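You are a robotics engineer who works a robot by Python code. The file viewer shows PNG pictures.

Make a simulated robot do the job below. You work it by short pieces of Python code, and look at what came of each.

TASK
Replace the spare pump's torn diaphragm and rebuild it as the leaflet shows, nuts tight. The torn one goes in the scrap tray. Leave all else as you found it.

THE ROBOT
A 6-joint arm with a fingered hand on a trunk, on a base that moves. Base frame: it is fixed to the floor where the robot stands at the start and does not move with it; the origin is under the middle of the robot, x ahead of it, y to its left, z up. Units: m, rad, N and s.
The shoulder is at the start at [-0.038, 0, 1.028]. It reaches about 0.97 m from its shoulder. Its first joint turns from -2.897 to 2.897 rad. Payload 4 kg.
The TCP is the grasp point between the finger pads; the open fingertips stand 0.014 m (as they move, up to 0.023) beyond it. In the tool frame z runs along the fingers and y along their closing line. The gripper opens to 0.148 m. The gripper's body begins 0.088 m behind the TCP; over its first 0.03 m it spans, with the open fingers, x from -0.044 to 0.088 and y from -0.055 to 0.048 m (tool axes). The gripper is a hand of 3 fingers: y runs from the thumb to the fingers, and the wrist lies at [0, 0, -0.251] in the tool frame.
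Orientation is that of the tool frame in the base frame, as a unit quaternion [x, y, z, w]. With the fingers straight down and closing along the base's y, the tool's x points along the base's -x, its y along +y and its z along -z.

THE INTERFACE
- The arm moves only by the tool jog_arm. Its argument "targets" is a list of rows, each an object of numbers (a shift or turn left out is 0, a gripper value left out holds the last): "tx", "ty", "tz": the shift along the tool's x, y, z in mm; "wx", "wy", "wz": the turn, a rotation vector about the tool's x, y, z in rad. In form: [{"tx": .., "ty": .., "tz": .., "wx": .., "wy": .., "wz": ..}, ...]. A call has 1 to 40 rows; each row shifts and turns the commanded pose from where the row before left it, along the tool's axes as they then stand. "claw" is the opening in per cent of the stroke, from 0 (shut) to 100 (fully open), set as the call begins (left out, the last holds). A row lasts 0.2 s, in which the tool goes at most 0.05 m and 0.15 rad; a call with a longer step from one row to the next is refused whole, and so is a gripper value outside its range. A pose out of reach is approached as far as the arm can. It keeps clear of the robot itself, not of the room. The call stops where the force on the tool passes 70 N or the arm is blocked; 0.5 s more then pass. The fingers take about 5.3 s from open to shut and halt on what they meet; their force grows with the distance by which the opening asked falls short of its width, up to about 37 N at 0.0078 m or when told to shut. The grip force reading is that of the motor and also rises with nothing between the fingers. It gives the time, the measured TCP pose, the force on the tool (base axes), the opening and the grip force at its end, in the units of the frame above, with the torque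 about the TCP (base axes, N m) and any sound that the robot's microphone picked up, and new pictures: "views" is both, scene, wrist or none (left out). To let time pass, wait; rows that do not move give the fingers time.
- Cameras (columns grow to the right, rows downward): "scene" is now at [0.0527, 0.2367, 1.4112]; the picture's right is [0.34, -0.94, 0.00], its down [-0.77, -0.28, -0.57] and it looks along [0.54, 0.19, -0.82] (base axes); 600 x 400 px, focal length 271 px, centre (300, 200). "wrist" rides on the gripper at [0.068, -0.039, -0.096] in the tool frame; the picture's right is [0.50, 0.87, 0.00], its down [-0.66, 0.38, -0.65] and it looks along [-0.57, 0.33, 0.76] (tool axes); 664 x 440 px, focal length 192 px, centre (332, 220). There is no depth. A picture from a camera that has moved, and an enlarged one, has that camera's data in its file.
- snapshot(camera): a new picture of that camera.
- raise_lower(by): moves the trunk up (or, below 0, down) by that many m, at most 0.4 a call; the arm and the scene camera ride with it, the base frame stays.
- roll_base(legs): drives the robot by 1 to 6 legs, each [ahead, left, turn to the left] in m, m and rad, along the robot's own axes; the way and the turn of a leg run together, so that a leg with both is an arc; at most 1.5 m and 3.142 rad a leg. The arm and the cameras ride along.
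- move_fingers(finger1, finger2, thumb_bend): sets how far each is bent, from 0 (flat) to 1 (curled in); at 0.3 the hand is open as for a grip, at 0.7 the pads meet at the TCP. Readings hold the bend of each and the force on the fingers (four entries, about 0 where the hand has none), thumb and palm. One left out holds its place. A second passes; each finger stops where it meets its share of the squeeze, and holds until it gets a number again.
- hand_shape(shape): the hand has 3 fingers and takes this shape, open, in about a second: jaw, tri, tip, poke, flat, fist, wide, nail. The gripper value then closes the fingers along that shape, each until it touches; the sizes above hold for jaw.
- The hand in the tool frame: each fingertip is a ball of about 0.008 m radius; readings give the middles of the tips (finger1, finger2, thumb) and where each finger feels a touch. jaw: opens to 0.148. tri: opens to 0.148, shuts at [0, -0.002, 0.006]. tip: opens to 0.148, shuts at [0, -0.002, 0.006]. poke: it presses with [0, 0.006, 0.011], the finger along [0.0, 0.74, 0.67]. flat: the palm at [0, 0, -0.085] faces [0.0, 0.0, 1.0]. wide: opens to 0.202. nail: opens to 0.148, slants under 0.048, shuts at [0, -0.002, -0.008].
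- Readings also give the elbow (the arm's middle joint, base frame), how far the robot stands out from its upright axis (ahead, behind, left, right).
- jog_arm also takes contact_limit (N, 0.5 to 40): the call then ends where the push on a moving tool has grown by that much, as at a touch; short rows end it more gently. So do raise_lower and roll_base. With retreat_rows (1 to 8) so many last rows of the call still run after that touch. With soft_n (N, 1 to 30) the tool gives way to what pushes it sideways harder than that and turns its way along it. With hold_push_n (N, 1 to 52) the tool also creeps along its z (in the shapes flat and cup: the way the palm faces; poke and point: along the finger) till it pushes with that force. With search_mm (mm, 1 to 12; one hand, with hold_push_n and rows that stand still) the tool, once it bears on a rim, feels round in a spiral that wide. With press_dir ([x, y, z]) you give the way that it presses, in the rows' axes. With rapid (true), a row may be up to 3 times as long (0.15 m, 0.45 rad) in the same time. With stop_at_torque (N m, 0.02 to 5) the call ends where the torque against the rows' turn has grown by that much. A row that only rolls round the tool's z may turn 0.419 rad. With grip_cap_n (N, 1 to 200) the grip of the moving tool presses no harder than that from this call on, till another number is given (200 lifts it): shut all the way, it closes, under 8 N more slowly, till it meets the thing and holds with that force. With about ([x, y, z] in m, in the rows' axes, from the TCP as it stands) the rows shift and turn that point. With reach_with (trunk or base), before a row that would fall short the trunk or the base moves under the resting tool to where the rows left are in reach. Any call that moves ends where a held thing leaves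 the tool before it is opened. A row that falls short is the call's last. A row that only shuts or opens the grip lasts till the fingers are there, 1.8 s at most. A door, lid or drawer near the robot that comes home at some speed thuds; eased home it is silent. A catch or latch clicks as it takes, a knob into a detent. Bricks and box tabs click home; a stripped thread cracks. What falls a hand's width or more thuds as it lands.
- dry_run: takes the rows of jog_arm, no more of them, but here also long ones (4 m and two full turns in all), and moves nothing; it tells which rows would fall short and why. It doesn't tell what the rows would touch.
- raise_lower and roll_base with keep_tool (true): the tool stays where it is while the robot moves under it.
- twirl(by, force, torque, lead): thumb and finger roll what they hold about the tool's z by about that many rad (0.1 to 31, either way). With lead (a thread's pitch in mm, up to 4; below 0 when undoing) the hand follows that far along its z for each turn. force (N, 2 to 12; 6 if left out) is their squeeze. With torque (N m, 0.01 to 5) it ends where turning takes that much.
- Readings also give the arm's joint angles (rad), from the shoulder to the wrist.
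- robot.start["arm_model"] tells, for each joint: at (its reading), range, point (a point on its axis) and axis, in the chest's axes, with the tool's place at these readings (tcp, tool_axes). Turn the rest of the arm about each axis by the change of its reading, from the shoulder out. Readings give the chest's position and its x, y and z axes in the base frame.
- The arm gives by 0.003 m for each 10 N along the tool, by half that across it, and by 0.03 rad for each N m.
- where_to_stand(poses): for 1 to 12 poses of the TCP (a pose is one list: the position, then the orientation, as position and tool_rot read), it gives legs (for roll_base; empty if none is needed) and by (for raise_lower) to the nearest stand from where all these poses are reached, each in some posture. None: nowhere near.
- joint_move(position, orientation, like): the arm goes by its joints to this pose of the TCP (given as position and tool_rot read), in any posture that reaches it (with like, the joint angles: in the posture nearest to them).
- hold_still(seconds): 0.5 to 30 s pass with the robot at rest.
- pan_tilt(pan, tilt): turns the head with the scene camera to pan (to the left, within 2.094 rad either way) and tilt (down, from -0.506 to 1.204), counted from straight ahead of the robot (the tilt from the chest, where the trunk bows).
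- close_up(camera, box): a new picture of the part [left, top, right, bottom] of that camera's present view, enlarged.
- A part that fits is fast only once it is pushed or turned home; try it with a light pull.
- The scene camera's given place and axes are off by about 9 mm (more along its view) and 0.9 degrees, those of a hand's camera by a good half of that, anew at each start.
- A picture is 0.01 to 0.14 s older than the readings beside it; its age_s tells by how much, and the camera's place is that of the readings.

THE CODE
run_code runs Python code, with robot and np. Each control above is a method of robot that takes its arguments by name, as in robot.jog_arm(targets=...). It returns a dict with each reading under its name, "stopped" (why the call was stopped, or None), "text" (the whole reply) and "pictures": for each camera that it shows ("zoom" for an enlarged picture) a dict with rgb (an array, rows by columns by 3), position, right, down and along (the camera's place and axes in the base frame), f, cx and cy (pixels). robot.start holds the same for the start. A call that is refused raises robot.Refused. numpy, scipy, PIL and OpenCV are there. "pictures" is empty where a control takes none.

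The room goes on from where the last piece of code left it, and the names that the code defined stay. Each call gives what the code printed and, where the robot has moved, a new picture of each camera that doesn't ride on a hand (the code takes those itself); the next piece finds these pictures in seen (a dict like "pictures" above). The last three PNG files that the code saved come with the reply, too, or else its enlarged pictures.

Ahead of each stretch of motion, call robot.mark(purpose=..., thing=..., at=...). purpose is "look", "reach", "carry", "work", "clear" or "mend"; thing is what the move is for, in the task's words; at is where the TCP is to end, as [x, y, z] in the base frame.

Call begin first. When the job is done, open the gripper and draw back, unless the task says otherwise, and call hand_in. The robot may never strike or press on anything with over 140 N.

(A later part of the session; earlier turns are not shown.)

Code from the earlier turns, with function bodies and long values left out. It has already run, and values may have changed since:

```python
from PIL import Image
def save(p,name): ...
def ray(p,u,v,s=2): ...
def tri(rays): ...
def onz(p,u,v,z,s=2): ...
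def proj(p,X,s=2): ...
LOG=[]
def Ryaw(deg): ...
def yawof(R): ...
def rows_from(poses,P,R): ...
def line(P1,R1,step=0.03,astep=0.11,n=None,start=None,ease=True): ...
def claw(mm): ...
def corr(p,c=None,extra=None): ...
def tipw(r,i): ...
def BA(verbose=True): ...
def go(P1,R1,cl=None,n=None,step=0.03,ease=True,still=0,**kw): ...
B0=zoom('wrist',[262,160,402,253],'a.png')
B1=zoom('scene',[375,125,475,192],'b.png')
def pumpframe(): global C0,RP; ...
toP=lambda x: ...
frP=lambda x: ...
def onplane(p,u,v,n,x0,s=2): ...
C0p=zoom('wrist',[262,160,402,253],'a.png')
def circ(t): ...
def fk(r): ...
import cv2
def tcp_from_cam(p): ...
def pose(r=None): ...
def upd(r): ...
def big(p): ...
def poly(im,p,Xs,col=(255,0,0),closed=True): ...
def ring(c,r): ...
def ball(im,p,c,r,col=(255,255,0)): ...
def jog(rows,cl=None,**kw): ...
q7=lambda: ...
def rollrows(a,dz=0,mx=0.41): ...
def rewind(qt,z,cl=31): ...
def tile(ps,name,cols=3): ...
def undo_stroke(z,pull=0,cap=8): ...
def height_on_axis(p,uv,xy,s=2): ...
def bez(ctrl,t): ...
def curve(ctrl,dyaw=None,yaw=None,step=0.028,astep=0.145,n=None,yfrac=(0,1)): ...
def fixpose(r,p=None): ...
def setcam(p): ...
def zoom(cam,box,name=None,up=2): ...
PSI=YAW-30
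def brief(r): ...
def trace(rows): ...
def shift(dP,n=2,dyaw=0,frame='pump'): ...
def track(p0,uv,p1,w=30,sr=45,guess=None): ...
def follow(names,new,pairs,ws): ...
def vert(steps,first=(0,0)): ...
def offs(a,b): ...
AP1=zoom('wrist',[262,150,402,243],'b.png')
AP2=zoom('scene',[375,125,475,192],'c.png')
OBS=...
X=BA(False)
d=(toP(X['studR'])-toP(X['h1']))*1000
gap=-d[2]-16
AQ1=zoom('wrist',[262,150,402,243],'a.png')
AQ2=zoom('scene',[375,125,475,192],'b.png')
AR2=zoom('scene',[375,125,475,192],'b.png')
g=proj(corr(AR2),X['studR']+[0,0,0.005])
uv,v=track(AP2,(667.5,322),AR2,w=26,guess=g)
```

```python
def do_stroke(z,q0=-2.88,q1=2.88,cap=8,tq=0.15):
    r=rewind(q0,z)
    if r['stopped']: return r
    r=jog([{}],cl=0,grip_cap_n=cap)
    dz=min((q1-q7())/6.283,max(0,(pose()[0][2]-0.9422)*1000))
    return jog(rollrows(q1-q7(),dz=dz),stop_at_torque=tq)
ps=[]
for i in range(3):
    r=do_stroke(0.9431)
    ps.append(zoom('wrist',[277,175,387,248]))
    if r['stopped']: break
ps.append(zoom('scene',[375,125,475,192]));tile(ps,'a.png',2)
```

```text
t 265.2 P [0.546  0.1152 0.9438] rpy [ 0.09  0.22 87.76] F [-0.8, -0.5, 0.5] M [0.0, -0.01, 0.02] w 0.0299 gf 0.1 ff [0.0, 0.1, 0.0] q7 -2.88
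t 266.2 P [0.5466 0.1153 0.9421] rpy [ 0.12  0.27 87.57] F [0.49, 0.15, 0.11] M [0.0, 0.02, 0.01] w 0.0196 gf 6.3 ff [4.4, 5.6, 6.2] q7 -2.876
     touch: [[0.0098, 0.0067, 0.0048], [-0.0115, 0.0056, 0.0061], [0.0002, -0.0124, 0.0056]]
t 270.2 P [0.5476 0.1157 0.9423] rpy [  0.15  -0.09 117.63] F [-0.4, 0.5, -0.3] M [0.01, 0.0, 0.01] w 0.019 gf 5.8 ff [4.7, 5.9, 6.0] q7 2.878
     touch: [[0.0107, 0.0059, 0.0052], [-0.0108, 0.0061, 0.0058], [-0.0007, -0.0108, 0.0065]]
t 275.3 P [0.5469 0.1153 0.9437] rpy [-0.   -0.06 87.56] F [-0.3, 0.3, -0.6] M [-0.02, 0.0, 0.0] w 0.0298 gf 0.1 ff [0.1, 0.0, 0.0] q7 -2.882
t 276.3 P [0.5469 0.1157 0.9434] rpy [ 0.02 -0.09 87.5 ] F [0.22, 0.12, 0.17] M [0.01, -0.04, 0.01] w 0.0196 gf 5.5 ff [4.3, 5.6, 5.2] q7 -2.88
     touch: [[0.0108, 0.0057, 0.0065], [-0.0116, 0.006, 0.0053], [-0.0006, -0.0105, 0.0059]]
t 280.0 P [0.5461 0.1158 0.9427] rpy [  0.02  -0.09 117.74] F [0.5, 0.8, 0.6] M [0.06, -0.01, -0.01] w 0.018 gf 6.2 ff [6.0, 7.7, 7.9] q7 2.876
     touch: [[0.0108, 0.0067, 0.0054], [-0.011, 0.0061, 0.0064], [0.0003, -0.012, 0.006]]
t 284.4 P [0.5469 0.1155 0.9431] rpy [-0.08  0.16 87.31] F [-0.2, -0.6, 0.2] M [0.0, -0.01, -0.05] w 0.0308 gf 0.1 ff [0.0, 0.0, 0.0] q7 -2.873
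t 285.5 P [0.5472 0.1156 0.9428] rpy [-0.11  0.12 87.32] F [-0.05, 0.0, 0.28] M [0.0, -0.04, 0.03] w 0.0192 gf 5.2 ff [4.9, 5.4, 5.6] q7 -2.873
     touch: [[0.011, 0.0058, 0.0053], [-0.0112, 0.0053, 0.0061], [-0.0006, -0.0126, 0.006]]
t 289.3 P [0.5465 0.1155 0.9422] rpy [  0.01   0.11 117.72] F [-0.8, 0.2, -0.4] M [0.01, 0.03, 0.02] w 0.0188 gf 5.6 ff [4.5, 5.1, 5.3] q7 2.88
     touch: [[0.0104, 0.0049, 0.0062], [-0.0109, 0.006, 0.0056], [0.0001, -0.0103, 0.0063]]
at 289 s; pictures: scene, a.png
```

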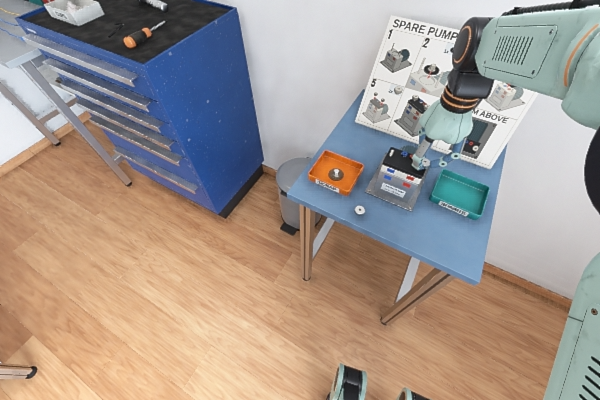

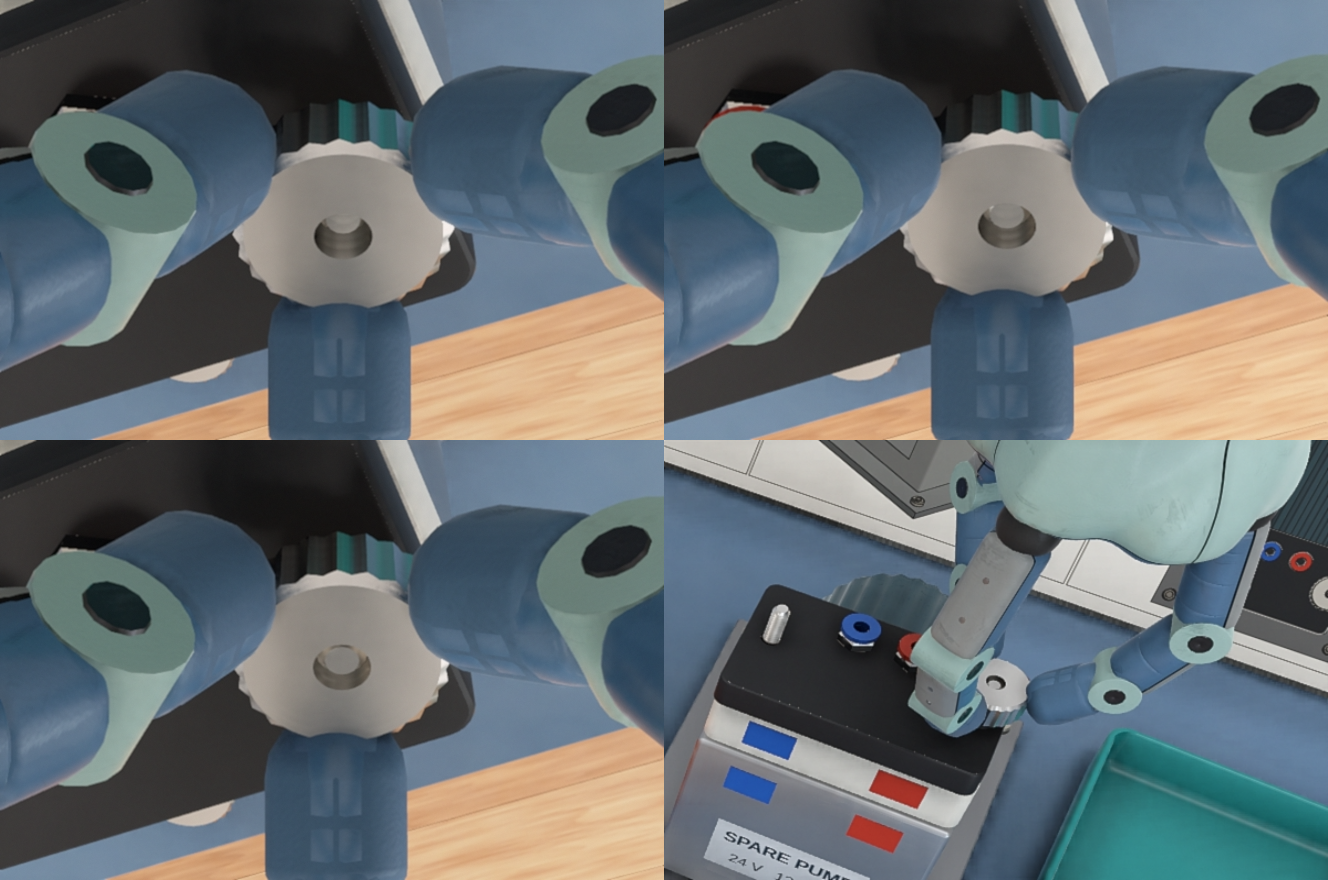

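```python
r=rewind(-1.4,0.9426)
r=jog([{}],cl=0,grip_cap_n=10)
ps=[zoom('wrist',[277,175,387,248])]
r=jog(rollrows(2.88-q7(),mx=0.2),stop_at_torque=0.1)
ps.append(zoom('wrist',[277,175,387,248],'b.png'));tile(ps,'a.png',2)
AT2=zoom('scene',[375,125,475,192],'c.png')
```

```text
t 293.0 P [0.5471 0.1156 0.9433] rpy [-0.15 -0.19  3.27] F [-0.1, -0.4, 0.2] M [0.01, 0.02, 0.0] w 0.0307 gf 0.1 ff [0.0, 0.0, 0.0] q7 -1.407
t 294.1 P [0.5469 0.115  0.9427] rpy [-0.15 -0.13  3.15] F [-0.31, 0.18, 0.0] M [0.05, -0.03, -0.04] w 0.0201 gf 6.8 ff [6.6, 6.1, 5.8] q7 -1.405
     touch: [[0.0109, 0.0069, 0.0059], [-0.0105, 0.006, 0.0056], [-0.0001, -0.0115, 0.0065]]
t 298.9 P [0.5464 0.1156 0.9435] rpy [ -0.02   0.04 143.82] F [-0.2, 0.3, 0.2] M [0.03, 0.04, 0.11] w 0.0192 gf 10.2 ff [8.3, 8.2, 8.5] q7 2.423
     touch: [[0.0111, 0.0058, 0.008], [-0.0109, 0.0052, 0.008], [0.0013, -0.0127, 0.0075]] | stopped in row 21: the torque grew by the amount asked; the commanded pose is now the measured one
at 299 s; pictures: scene, b.png, a.png, c.png
```

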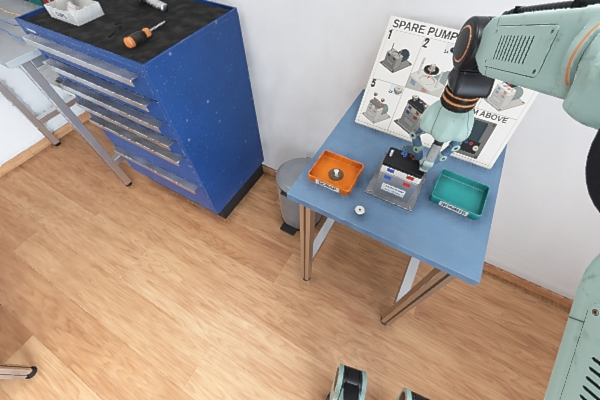

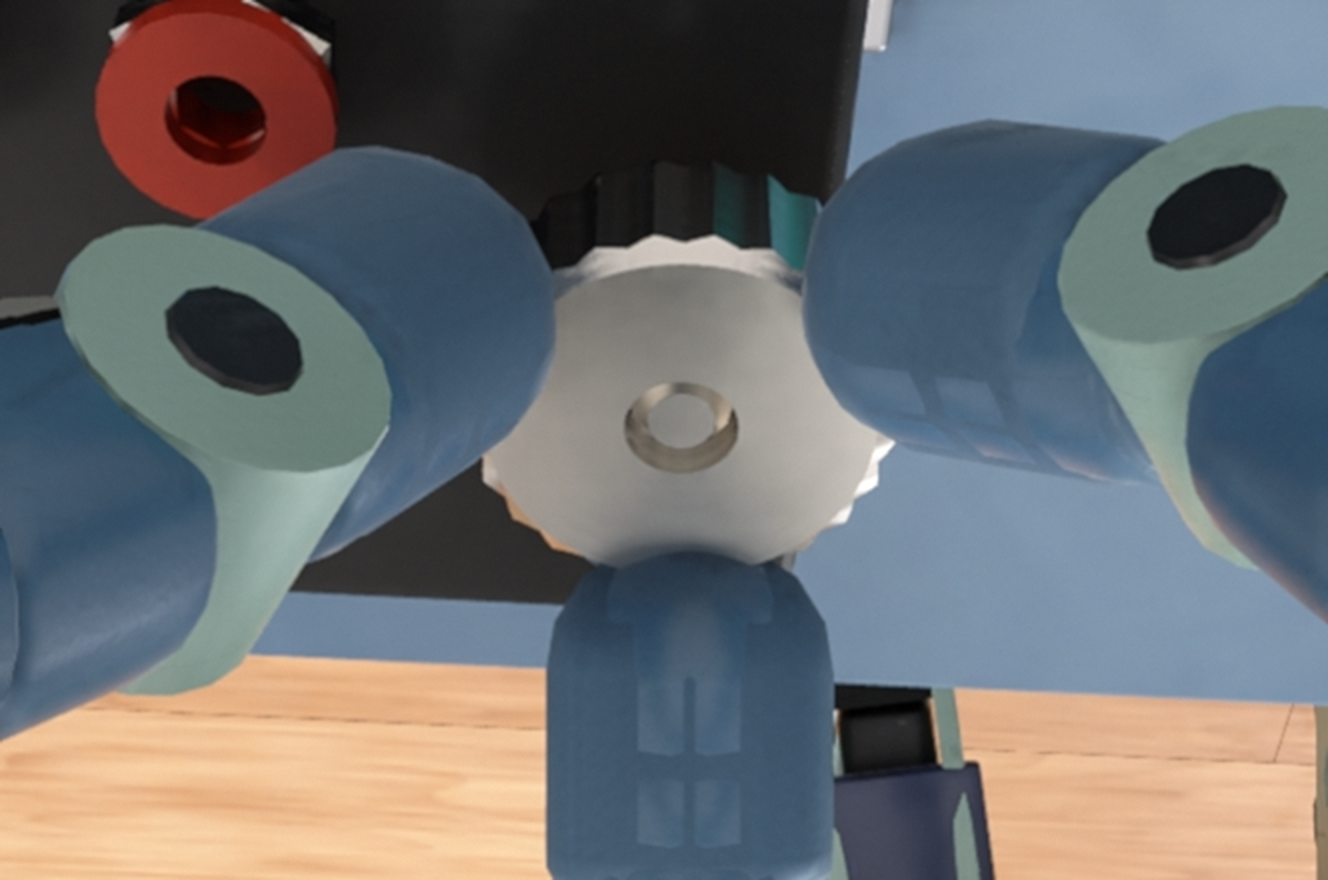

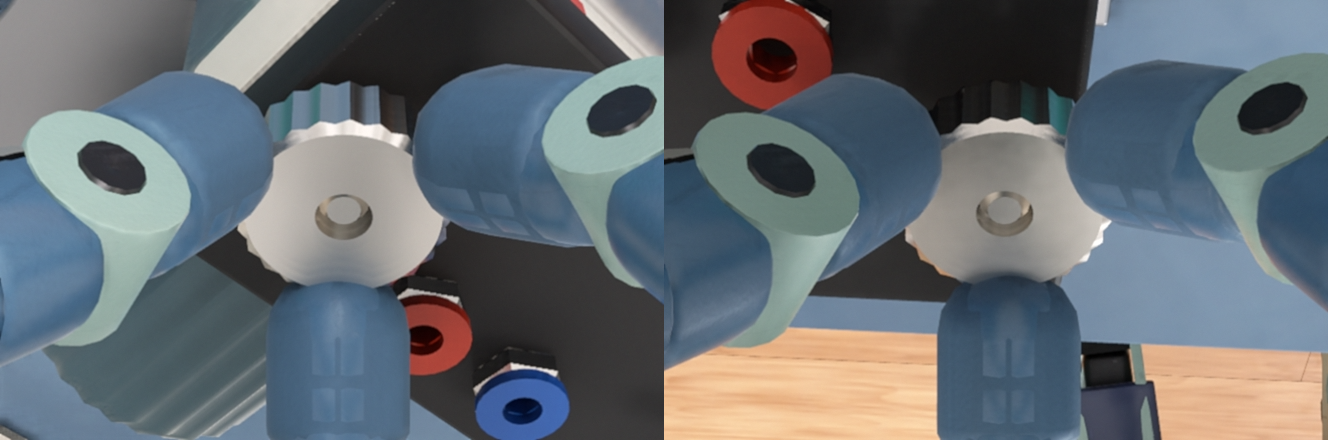

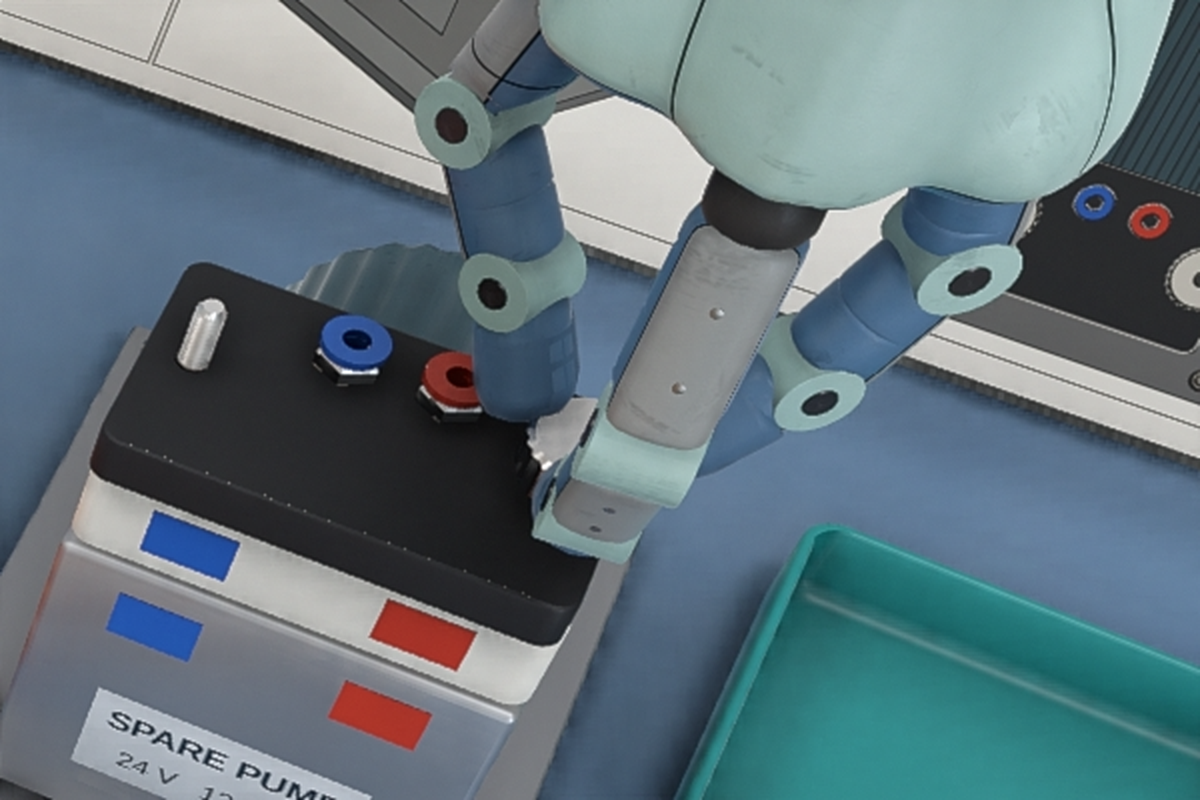

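```python
def phase(p,ctr,z=0.9345):
    # knurl phase in the room, from the scene or wrist picture of the rim
    return None
r=jog([{}]+rollrows(0.95-q7())+[dict(tz=2.2),dict(tz=2.2)],cl=31,stop_at_torque=0.3)
r=jog([{},{}],cl=0,grip_cap_n=16)
AU0=zoom('wrist',[277,175,387,248]);AU1=zoom('scene',[400,150,445,180])
r=jog([dict(wz=0.04)]*21,stop_at_torque=0.2)
AU2=zoom('wrist',[277,175,387,248]);AU3=zoom('scene',[400,150,445,180])
tile([AU0,AU2,AU1,AU3],'a.png',2)
```

```text
t 301.5 P [0.5462 0.1163 0.9388] rpy [   0.17    0.13 -131.69] F [-0.6, -0.4, -0.1] M [0.02, 0.03, 0.0] w 0.031 gf 0.1 ff [0.1, 0.0, 0.1] q7 0.949
t 302.6 P [0.5461 0.1165 0.9386] rpy [   0.16    0.13 -131.7 ] F [-0.3, 0.28, 0.09] M [-0.01, 0.04, 0.03] w 0.0205 gf 10.6 ff [9.4, 9.8, 10.1] q7 0.949
     touch: [[0.0107, 0.007, 0.0049], [-0.0111, 0.0055, 0.006], [0.0001, -0.0118, 0.0057]]
t 308.4 P [0.546  0.1163 0.9384] rpy [   0.12   -0.22 -170.41] F [-0.7, 0.2, 0.2] M [0.01, 0.04, 0.18] w 0.021 gf 16.2 ff [13.7, 14.6, 14.8] q7 1.625
     touch: [[0.0101, 0.0063, 0.0049], [-0.0113, 0.0061, 0.0046], [-0.0004, -0.0124, 0.0051]] | stopped in row 19: the torque grew by the amount asked; the commanded pose is now the measured one
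at 308 s; pictures: scene, a.png
```

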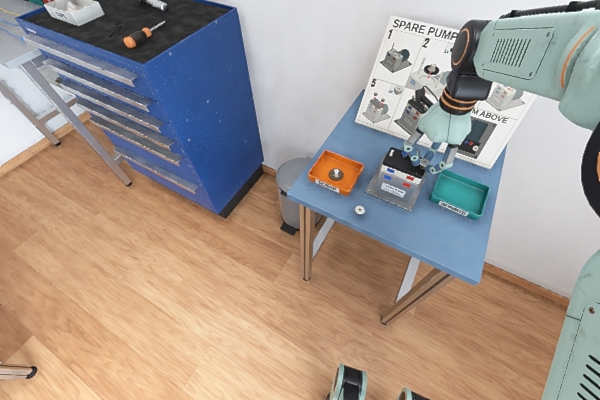

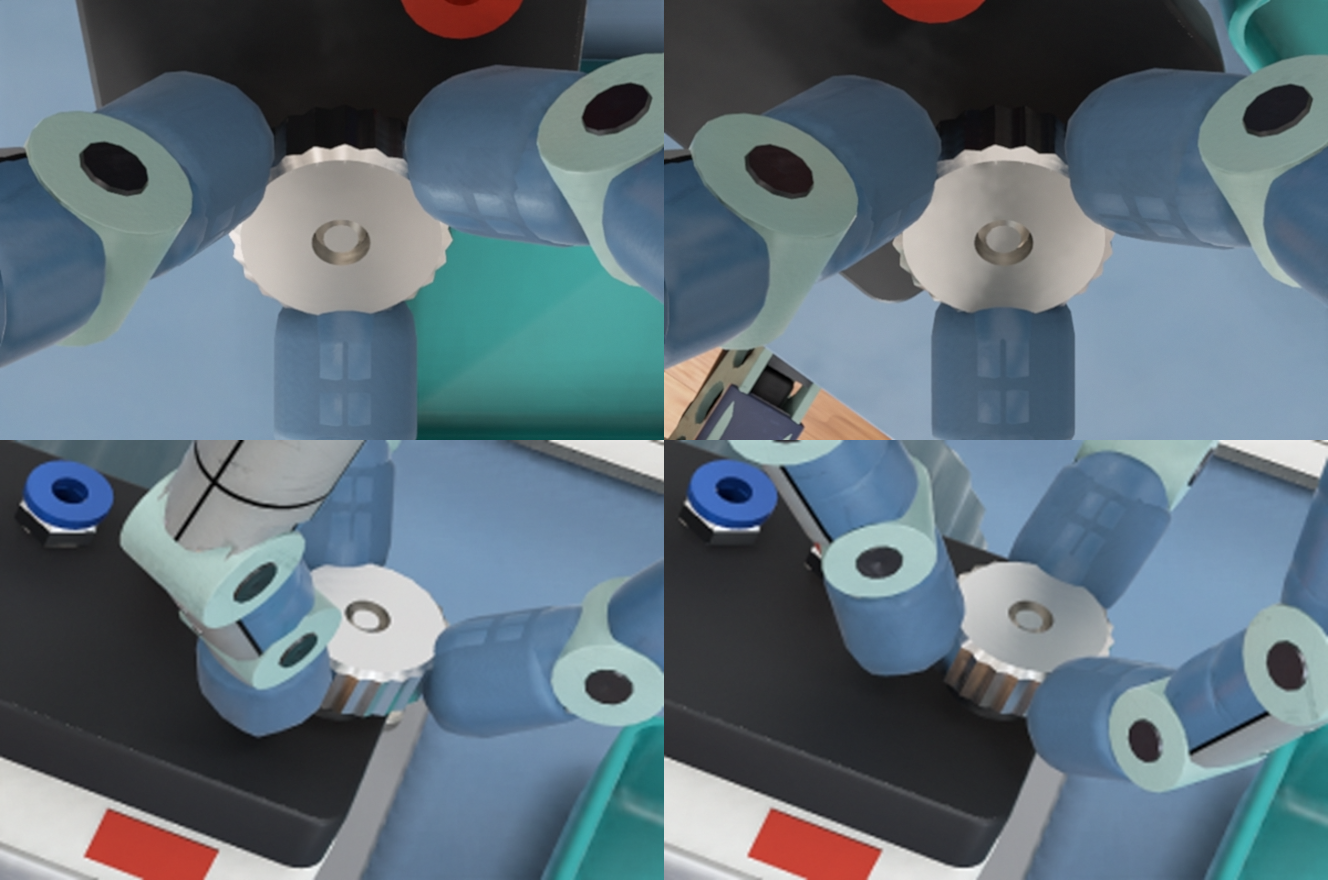

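```python
def crop(p): return cv2.resize(np.asarray(p['rgb']).astype(np.uint8)[90:330,190:490],None,fx=2,fy=2,interpolation=cv2.INTER_CUBIC)
cs=[crop(AU0),crop(AU2)];ss=[AU1,AU3]
for i in range(2):
    r=jog([dict(wz=0.04)]*2+[{}],stop_at_torque=0.1)
    cs.append(crop(zoom('wrist',[277,175,387,248])));ss.append(zoom('scene',[400,150,445,180]))
Image.fromarray(np.vstack([np.hstack(cs[:2]),np.hstack(cs[2:])])).save('a.png');tile(ss,'b.png',2)
```

```text
t 309.0 P [0.5459 0.1163 0.9382] rpy [   0.16   -0.26 -174.88] F [-0.2, 0.6, -0.9] M [-0.01, 0.04, 0.23] w 0.021 gf 16.4 ff [14.8, 14.7, 15.3] q7 1.703
     touch: [[0.0109, 0.0059, 0.0046], [-0.0107, 0.0059, 0.005], [0.0006, -0.013, 0.0048]]
t 309.7 P [0.5462 0.1164 0.9382] rpy [   0.11   -0.25 -179.58] F [0.7, -1.2, 0.3] M [-0.01, 0.01, 0.31] w 0.0211 gf 15.9 ff [15.8, 15.4, 15.7] q7 1.785
     touch: [[0.0114, 0.0064, 0.0053], [-0.0113, 0.0067, 0.0048], [0.0017, -0.0121, 0.005]]
at 310 s; pictures: scene, a.png, b.png
```

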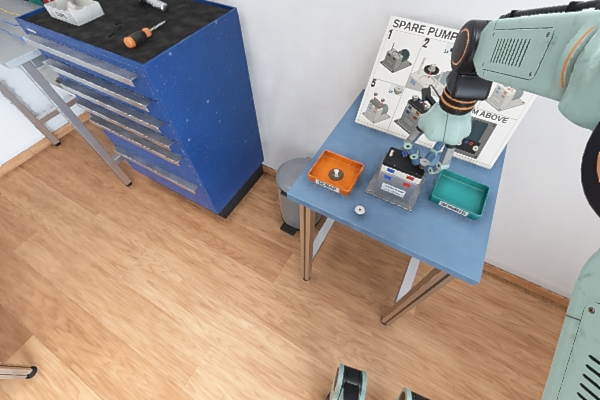

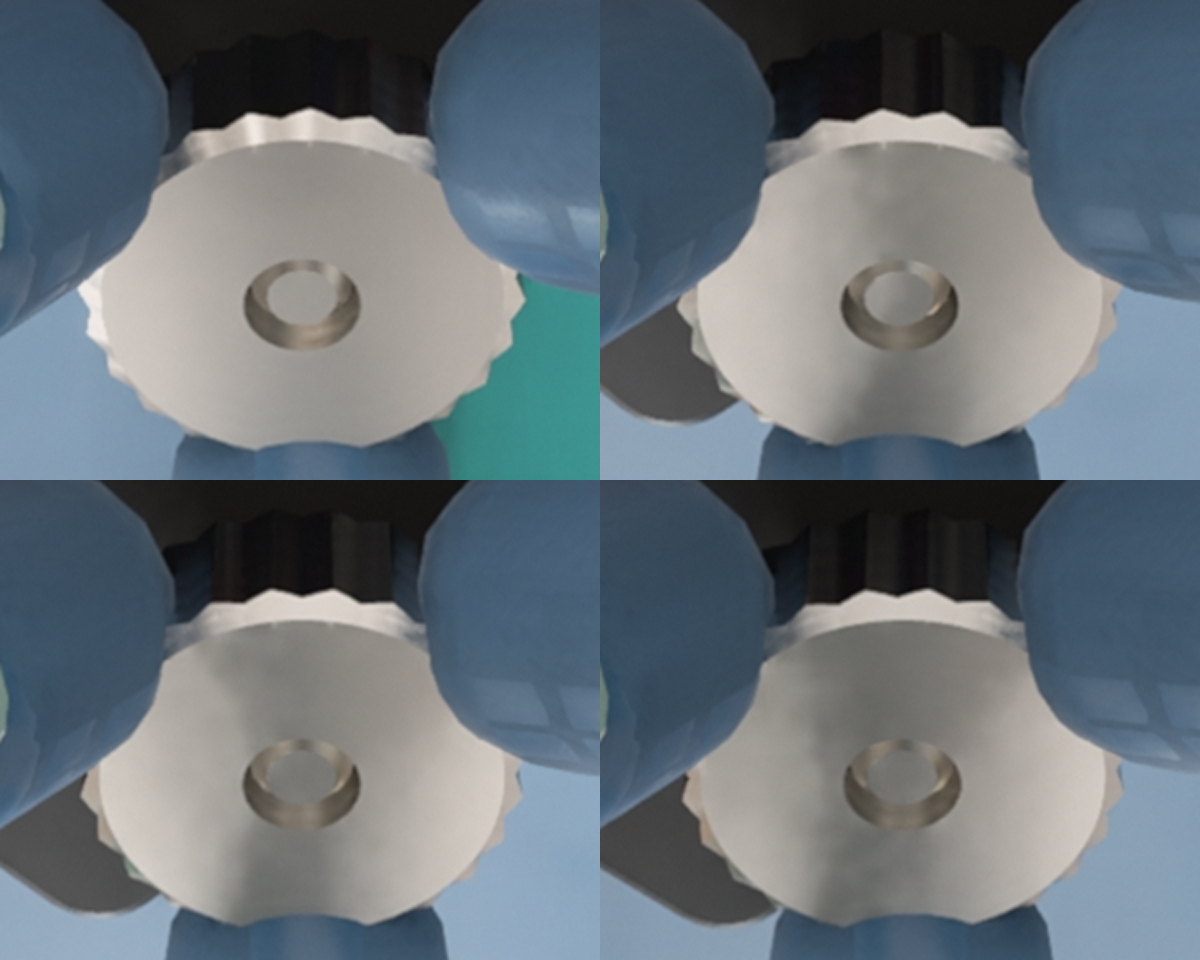

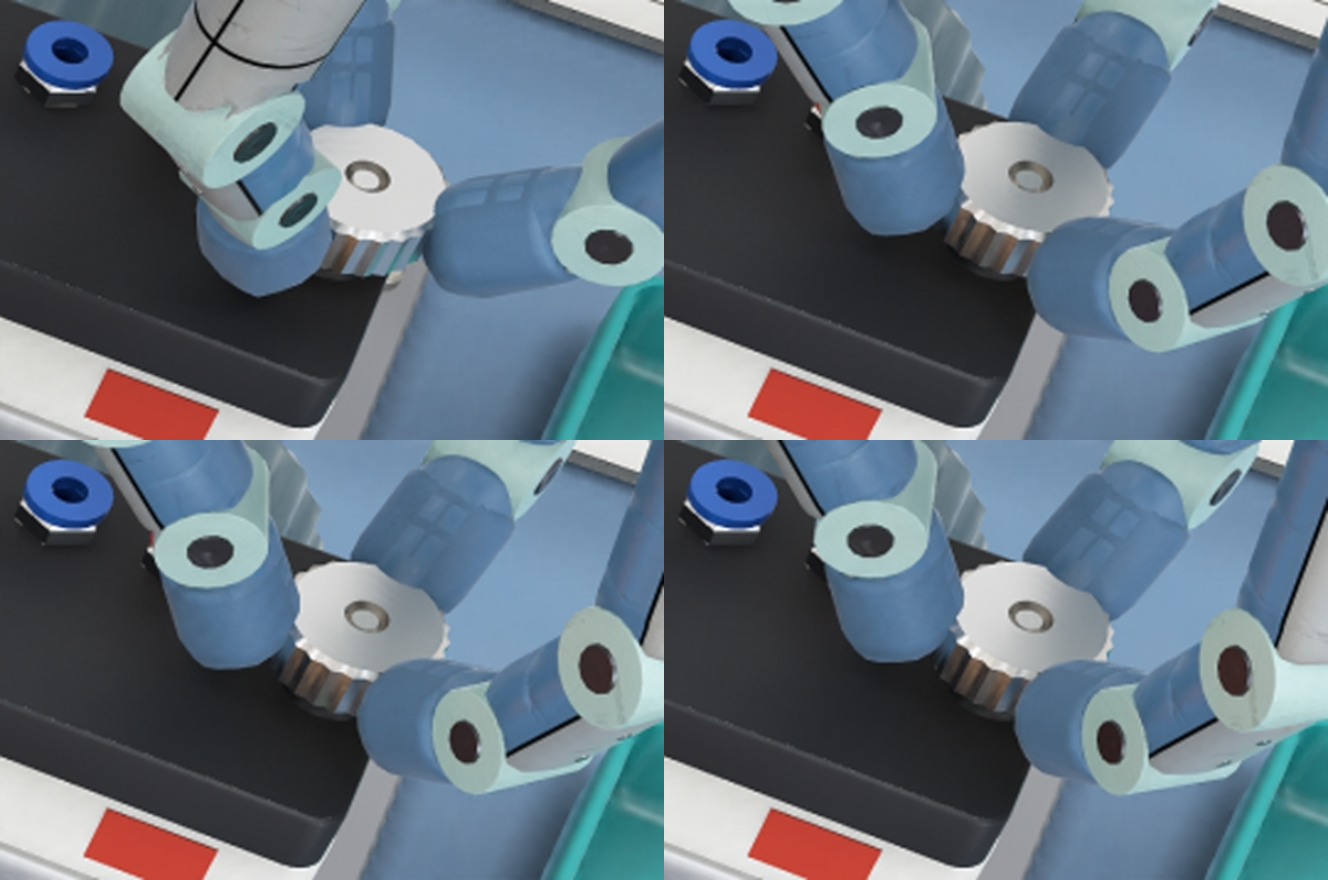

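```python
cs=[cs[-1]]
r=jog([{},{}],cl=0,grip_cap_n=25);cs.append(crop(zoom('wrist',[277,175,387,248])))
for i in range(3):
    r=jog([dict(wz=0.035)]*2+[{}],stop_at_torque=0.15)
    cs.append(crop(zoom('wrist',[277,175,387,248])))
    if r['moment'][2]>0.43 or 'sound' in r['text']: break
while len(cs)<6: cs.append(0*cs[0])
Image.fromarray(np.vstack([np.hstack(cs[:3]),np.hstack(cs[3:])])).save('a.png')
```

```text
t 310.2 P [0.5462 0.1165 0.9382] rpy [   0.11   -0.25 -179.51] F [0.09, -0.17, -0.06] M [-0.03, 0.0, 0.29] w 0.0211 gf 24.8 ff [21.9, 21.9, 22.6] q7 1.784
     touch: [[0.0115, 0.006, 0.0051], [-0.0111, 0.0066, 0.0052], [0.0019, -0.0118, 0.0045]]
t 310.9 P [0.5459 0.116  0.9379] rpy [  0.11  -0.38 176.49] F [-0.1, 1.5, -0.2] M [0.05, 0.02, 0.32] w 0.0212 gf 25.1 ff [22.5, 22.3, 24.3] q7 1.852
     touch: [[0.0111, 0.0053, 0.0046], [-0.0106, 0.0058, 0.0051], [0.0009, -0.0119, 0.0051]]
t 311.6 P [0.5461 0.1159 0.9379] rpy [  0.01  -0.4  172.72] F [0.0, 0.5, 0.5] M [0.03, -0.03, 0.35] w 0.0212 gf 24.5 ff [23.2, 22.8, 23.8] q7 1.916
     touch: [[0.0104, 0.0062, 0.0053], [-0.0111, 0.0062, 0.0049], [0.0018, -0.0131, 0.0054]]
t 312.3 P [0.5458 0.1162 0.9376] rpy [  0.43  -0.29 168.7 ] F [0.2, 0.0, 0.9] M [0.02, 0.02, 0.33] w 0.0212 gf 24.8 ff [23.0, 23.3, 23.8] q7 1.993
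     touch: [[0.0112, 0.0057, 0.0049], [-0.011, 0.0059, 0.0051], [0.0007, -0.0118, 0.0049]]
at 312 s; pictures: scene, a.png
```

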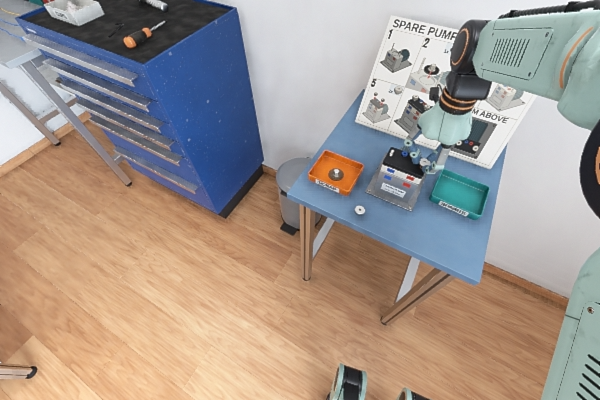

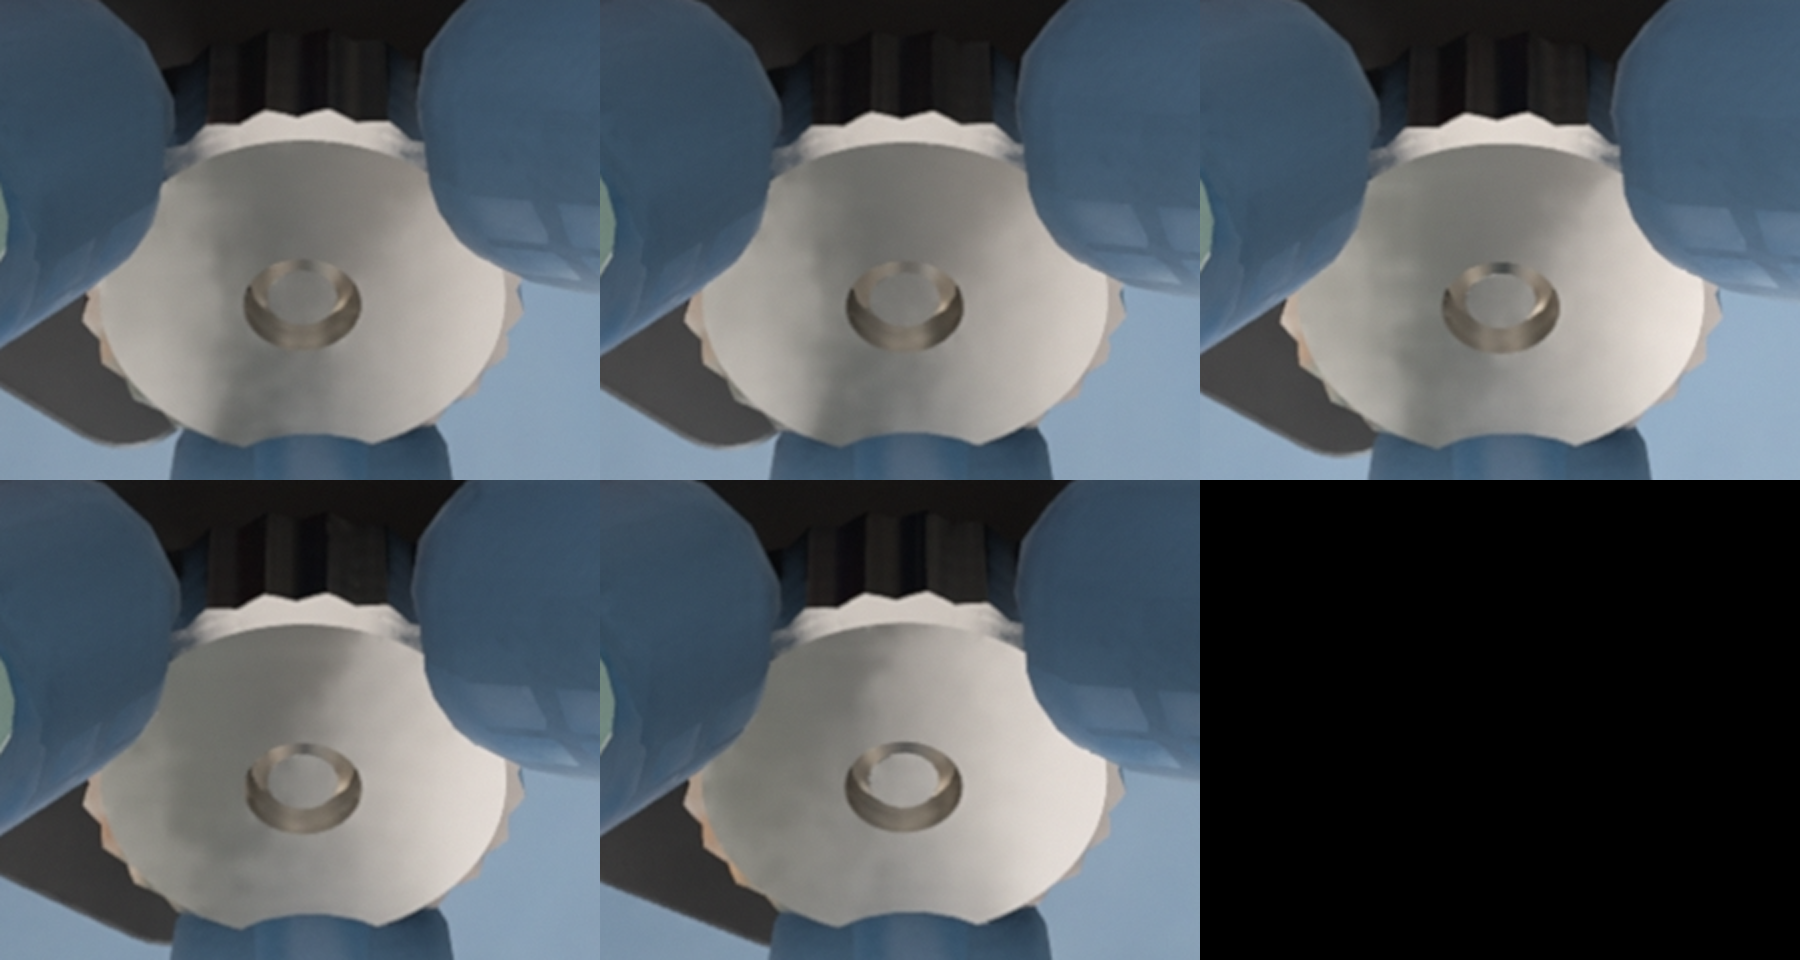

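```python
AV0=zoom('wrist',[262,160,402,253])
def cropat(p,uv,h=36,k=8):
    a=np.asarray(p['rgb']).astype(np.uint8)
    M=np.array([[k,0,k*(h-(uv[0]/2-0.5))],[0,k,k*(h-(uv[1]/2-0.5))]],np.float32)
    return cv2.warpAffine(a,M,(2*h*k,2*h*k),flags=cv2.INTER_CUBIC)
uv,v=track(B0,(686,523),AV0,w=50);print(uv,v)
uv2,v=track(B0,(686,523),C0p,w=50);print(uv2,v)
ims=[cropat(B0,(686,523)),cropat(C0p,uv2),cropat(AV0,uv)]
Image.fromarray(np.hstack(ims)).save('a.png')
for im in ims:
    g=cv2.cvtColor(im,cv2.COLOR_RGB2GRAY).astype(float)[:,268:308].mean(1);dg=np.gradient(cv2.GaussianBlur(g[:,None],(1,0),0,sigmaY=2)[:,0])
    from scipy.signal import find_peaks
    pk,_=find_peaks(np.abs(dg),height=0.4);print([(int(i),round(dg[i],1)) for i in pk])
print([l for r in LOG for l in r['text'].split('\n') if 'sound' in l or 'heard' in l or 'crack' in l or 'thud' in l or 'click' in l])
```

```text
(np.float64(680.1640625), np.float64(524.5612335205078)) 0.77
(np.float64(680.9904823303223), np.float64(515.6527786254883)) 0.89
[(149, np.float64(-3.9)), (173, np.float64(2.9)), (345, np.float64(-2.9)), (361, np.float64(-0.9)), (384, np.float64(0.8)), (392, np.float64(1.0)), (399, np.float64(0.9)), (408, np.float64(0.6)), (435, np.float64(2.2))]
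[(148, np.float64(-3.7)), (173, np.float64(3.0)), (345, np.float64(-2.7)), (363, np.float64(0.6)), (416, np.float64(-0.4)), (432, np.float64(2.7))]
[(144, np.float64(-3.1)), (180, np.float64(4.3)), (199, np.float64(-0.5)), (352, np.float64(-4.4)), (368, np.float64(0.5)), (429, np.float64(3.6)), (446, np.float64(-0.4))]
[]
at 312 s; pictures: a.png
```

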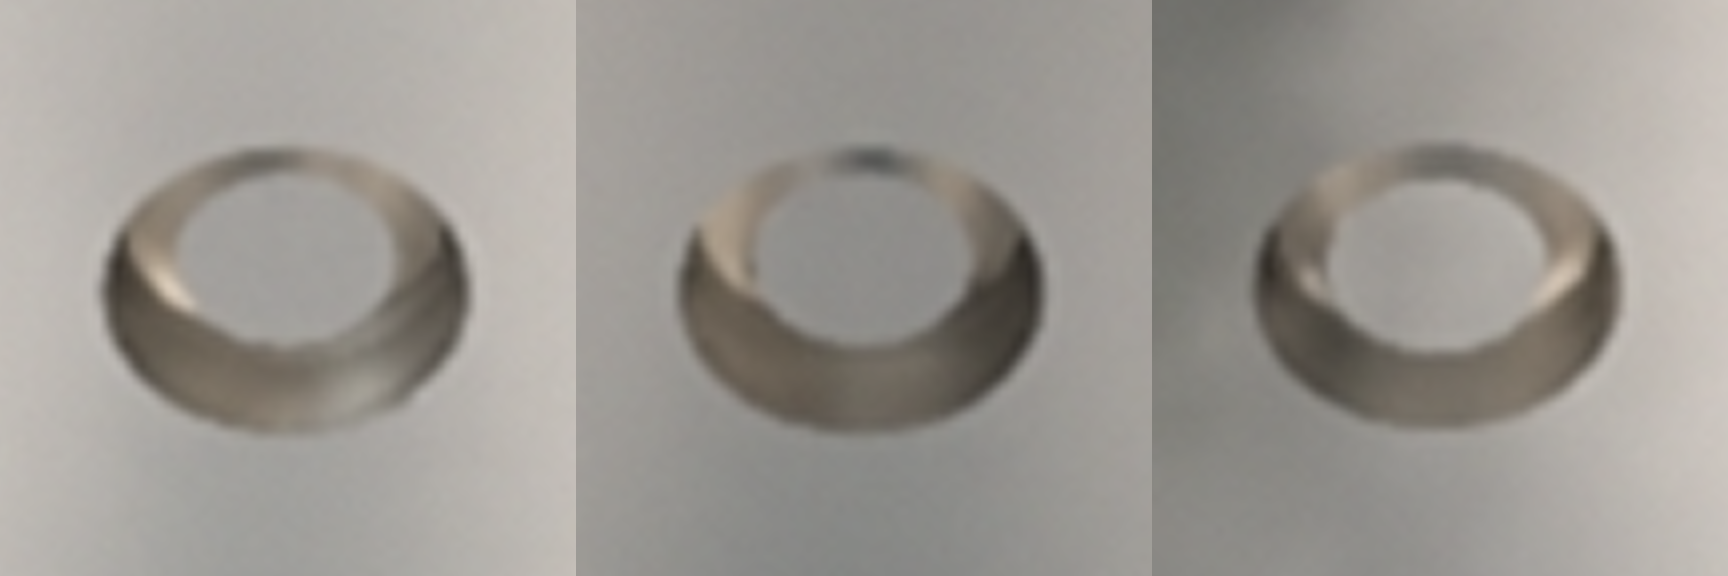

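```python
P,R=pose()
robot.mark(purpose='clear',thing='right nut',at=list(P+[0,0,0.03]))
r=jog([{}],cl=30)
tgt=np.r_[X['n2'][:2],0.8212]
robot.mark(purpose='reach',thing='left nut',at=list(tgt))
r=jog([dict(tz=-4),dict(tz=-8),dict(tz=-9)],contact_limit=6)
assert not r['stopped']
P,R=pose()
rows=curve([P+[0,0,0.025],np.r_[tgt[:2],1.0],np.r_[tgt[:2],0.975],np.r_[tgt[:2],0.92],np.r_[tgt[:2],0.843]],dyaw=151,yaw=PSI,yfrac=(0,0.9))
tr=trace(rows);print(tr)
assert tr[tr[:,0]>-0.09,2].min()>0.955
r=jog(rows,cl=35)
AW0=zoom('wrist',[262,150,402,243],'a.png')
```

```text
t 313.6 P [0.5464 0.1148 0.9388] rpy [  0.48  -0.18 168.13] F [-0.4, 0.21, -0.27] M [-0.03, -0.02, 0.02] w 0.0301 gf 0.0 ff [0.1, 0.0, 0.1] q7 2.002
t 314.9 P [0.5459 0.1154 0.9591] rpy [  0.46  -0.21 168.07] F [0.4, 0.5, -0.3] M [0.01, -0.01, -0.03] w 0.0307 gf 0.1 ff [0.0, 0.0, 0.0] q7 2.004
[[  -0.0016   -0.0373    0.9631  174.1449]
 [  -0.0052   -0.0343    0.9673 -179.3953]
 [  -0.0107   -0.0299    0.9711 -172.5923]
 [  -0.0177   -0.0242    0.9744 -165.4872]
 [  -0.0259   -0.0175    0.9772 -158.121 ]
 [  -0.0352   -0.01      0.9794 -150.535 ]
 [  -0.0453   -0.0018    0.9809 -142.7702]
 [  -0.0561    0.007     0.9815 -134.8677]
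 [  -0.0673    0.0162    0.9807 -126.8687]
 [  -0.0788    0.0255    0.9779 -118.8142]
 [  -0.0898    0.0344    0.9723 -110.7455]
 [  -0.0991    0.042     0.9628 -102.7034]
 [  -0.1055    0.0473    0.9501  -94.7292]
 [  -0.1091    0.0502    0.9358  -86.864 ]
 [  -0.111     0.0517    0.9214  -79.1487]
 [  -0.1118    0.0524    0.9076  -71.6245]
 [  -0.1122    0.0527    0.8945  -64.3326]
 [  -0.1124    0.0528    0.8823  -57.3138]
 [  -0.1124    0.0529    0.8714  -50.6095]
 [  -0.1125    0.0529    0.8618  -44.2606]
 [  -0.1125    0.0529    0.8538  -40.05  ]
 [  -0.1125    0.0529    0.8474  -40.05  ]
 [  -0.1125    0.0529    0.843   -40.05  ]]
t 319.7 P [0.4521 0.226  0.8432] rpy [ -0.06   0.25 -40.42] F [-0.3, 1.0, -0.8] M [-0.01, 0.0, 0.0] w 0.0362 gf 0.1 ff [0.1, 0.0, 0.1] q7 -0.356
at 320 s; pictures: scene, a.png
```

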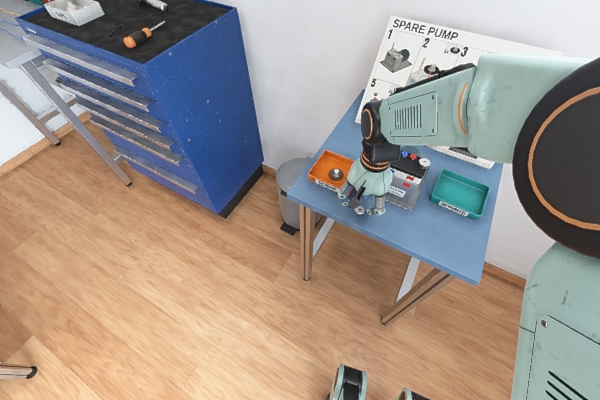

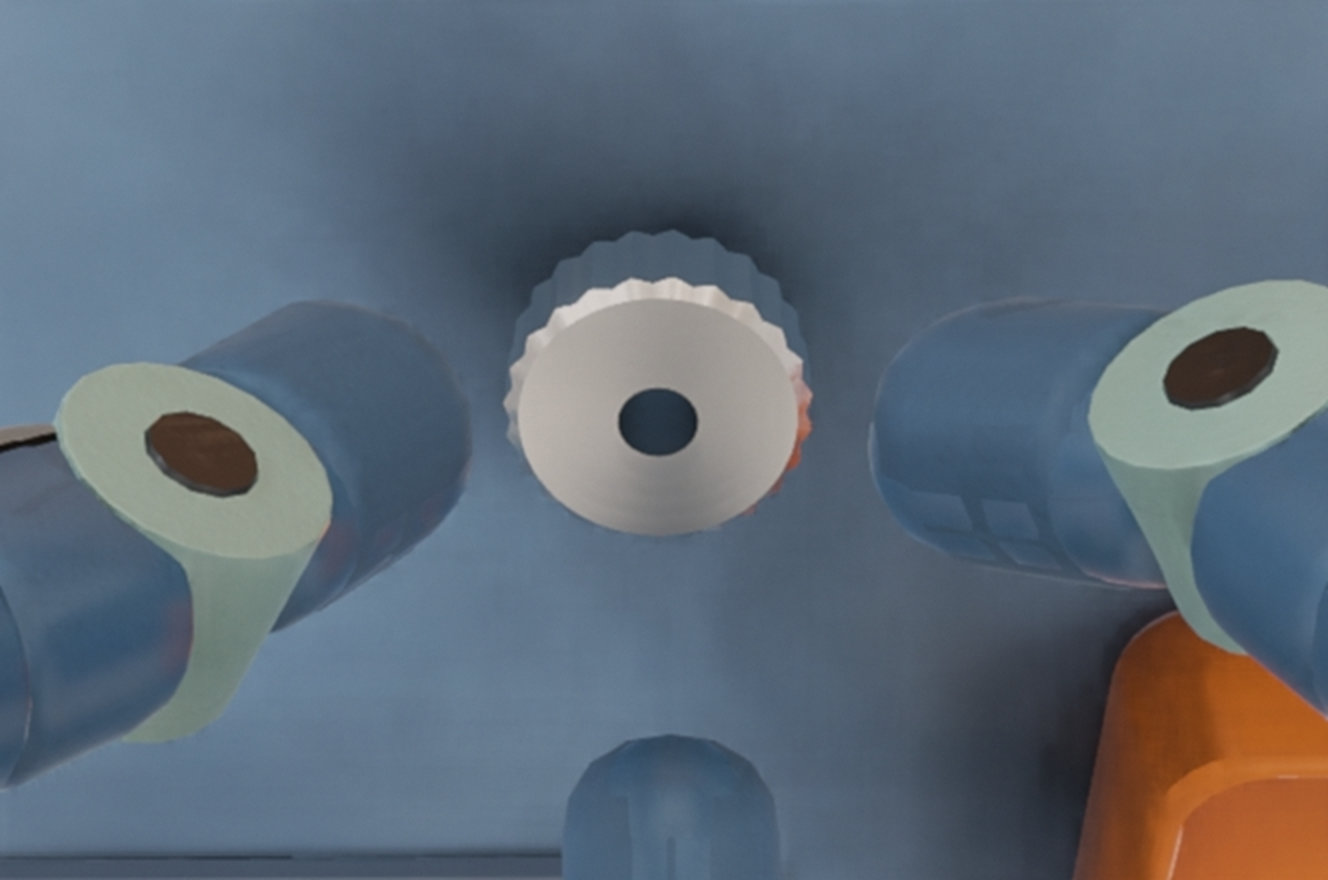

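```python
n=onz(corr(AW0),657.5,422,0.8173);print(n,X['n2'])
P,R=pose();d=RP.T@(np.r_[(n[:2]*2+X['n2'][:2])/3,0.8214]-P)*1000;print(d)
s=np.array([3,5,5,5,3.]);r=jog(vert(s*-d[2]/s.sum(),d[:2]),contact_limit=3)
assert not r['stopped']
r=jog([{},{}],cl=0,grip_cap_n=8);print(r['fingertips'])
AX0=zoom('wrist',[262,150,402,243],'a.png')
assert min(r['finger forces'][i] for i in (0,1,4))>3
tgt=np.r_[X['studL'][:2],0.944]
robot.mark(purpose='carry',thing='left nut',at=list(tgt))
P,R=pose()
rows=curve([P+[0,0,0.09],P+[0,0,0.15],P+[0,0,0.175],np.r_[tgt[:2],1.0],np.r_[tgt[:2],0.974]],yaw=94,yfrac=(0.12,1))
tr=trace(rows);print(len(rows))
assert tr[tr[:,0]>-0.08,2].min()>0.955
r=jog(rows)
AX1=zoom('wrist',[262,150,402,243],'b.png')
AX2=zoom('scene',[350,115,450,182],'c.png')
```

```text
[0.4507 0.2249 0.8173] [0.4514 0.2248 0.8171]
[ -0.9877  -1.333  -21.8013]
t 321.1 P [0.4511 0.225  0.8216] rpy [  0.01   0.12 -40.46] F [-0.1, -0.1, 0.8] M [0.0, -0.01, -0.01] w 0.0362 gf 0.0 ff [0.1, 0.0, 0.0] q7 -0.353
t 322.4 P [0.451  0.2251 0.8216] rpy [  0.02   0.15 -40.49] F [-0.04, 0.07, 0.08] M [0.0, 0.01, -0.01] w 0.0227 gf 8.5 ff [6.4, 6.4, 6.0] q7 -0.353
     touch: [[0.0096, 0.0063, 0.0049], [-0.011, 0.0056, 0.005], [0.0011, -0.0133, 0.005]]
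[[0.0149, 0.0082, 0.0048], [-0.0153, 0.0084, 0.0054], [-0.0003, -0.0177, 0.0047]]
21
t 327.0 P [0.5594 0.1902 0.9742] rpy [-0.41 -0.32 94.41] F [-0.8, 0.4, 1.0] M [0.01, -0.03, -0.02] w 0.0232 gf 7.5 ff [6.1, 5.8, 6.2] q7 -2.882
     touch: [[0.0091, 0.0055, 0.0049], [-0.0112, 0.0054, 0.0052], [0.0007, -0.0133, 0.0051]]
at 327 s; pictures: scene, a.png, b.png, c.png
```

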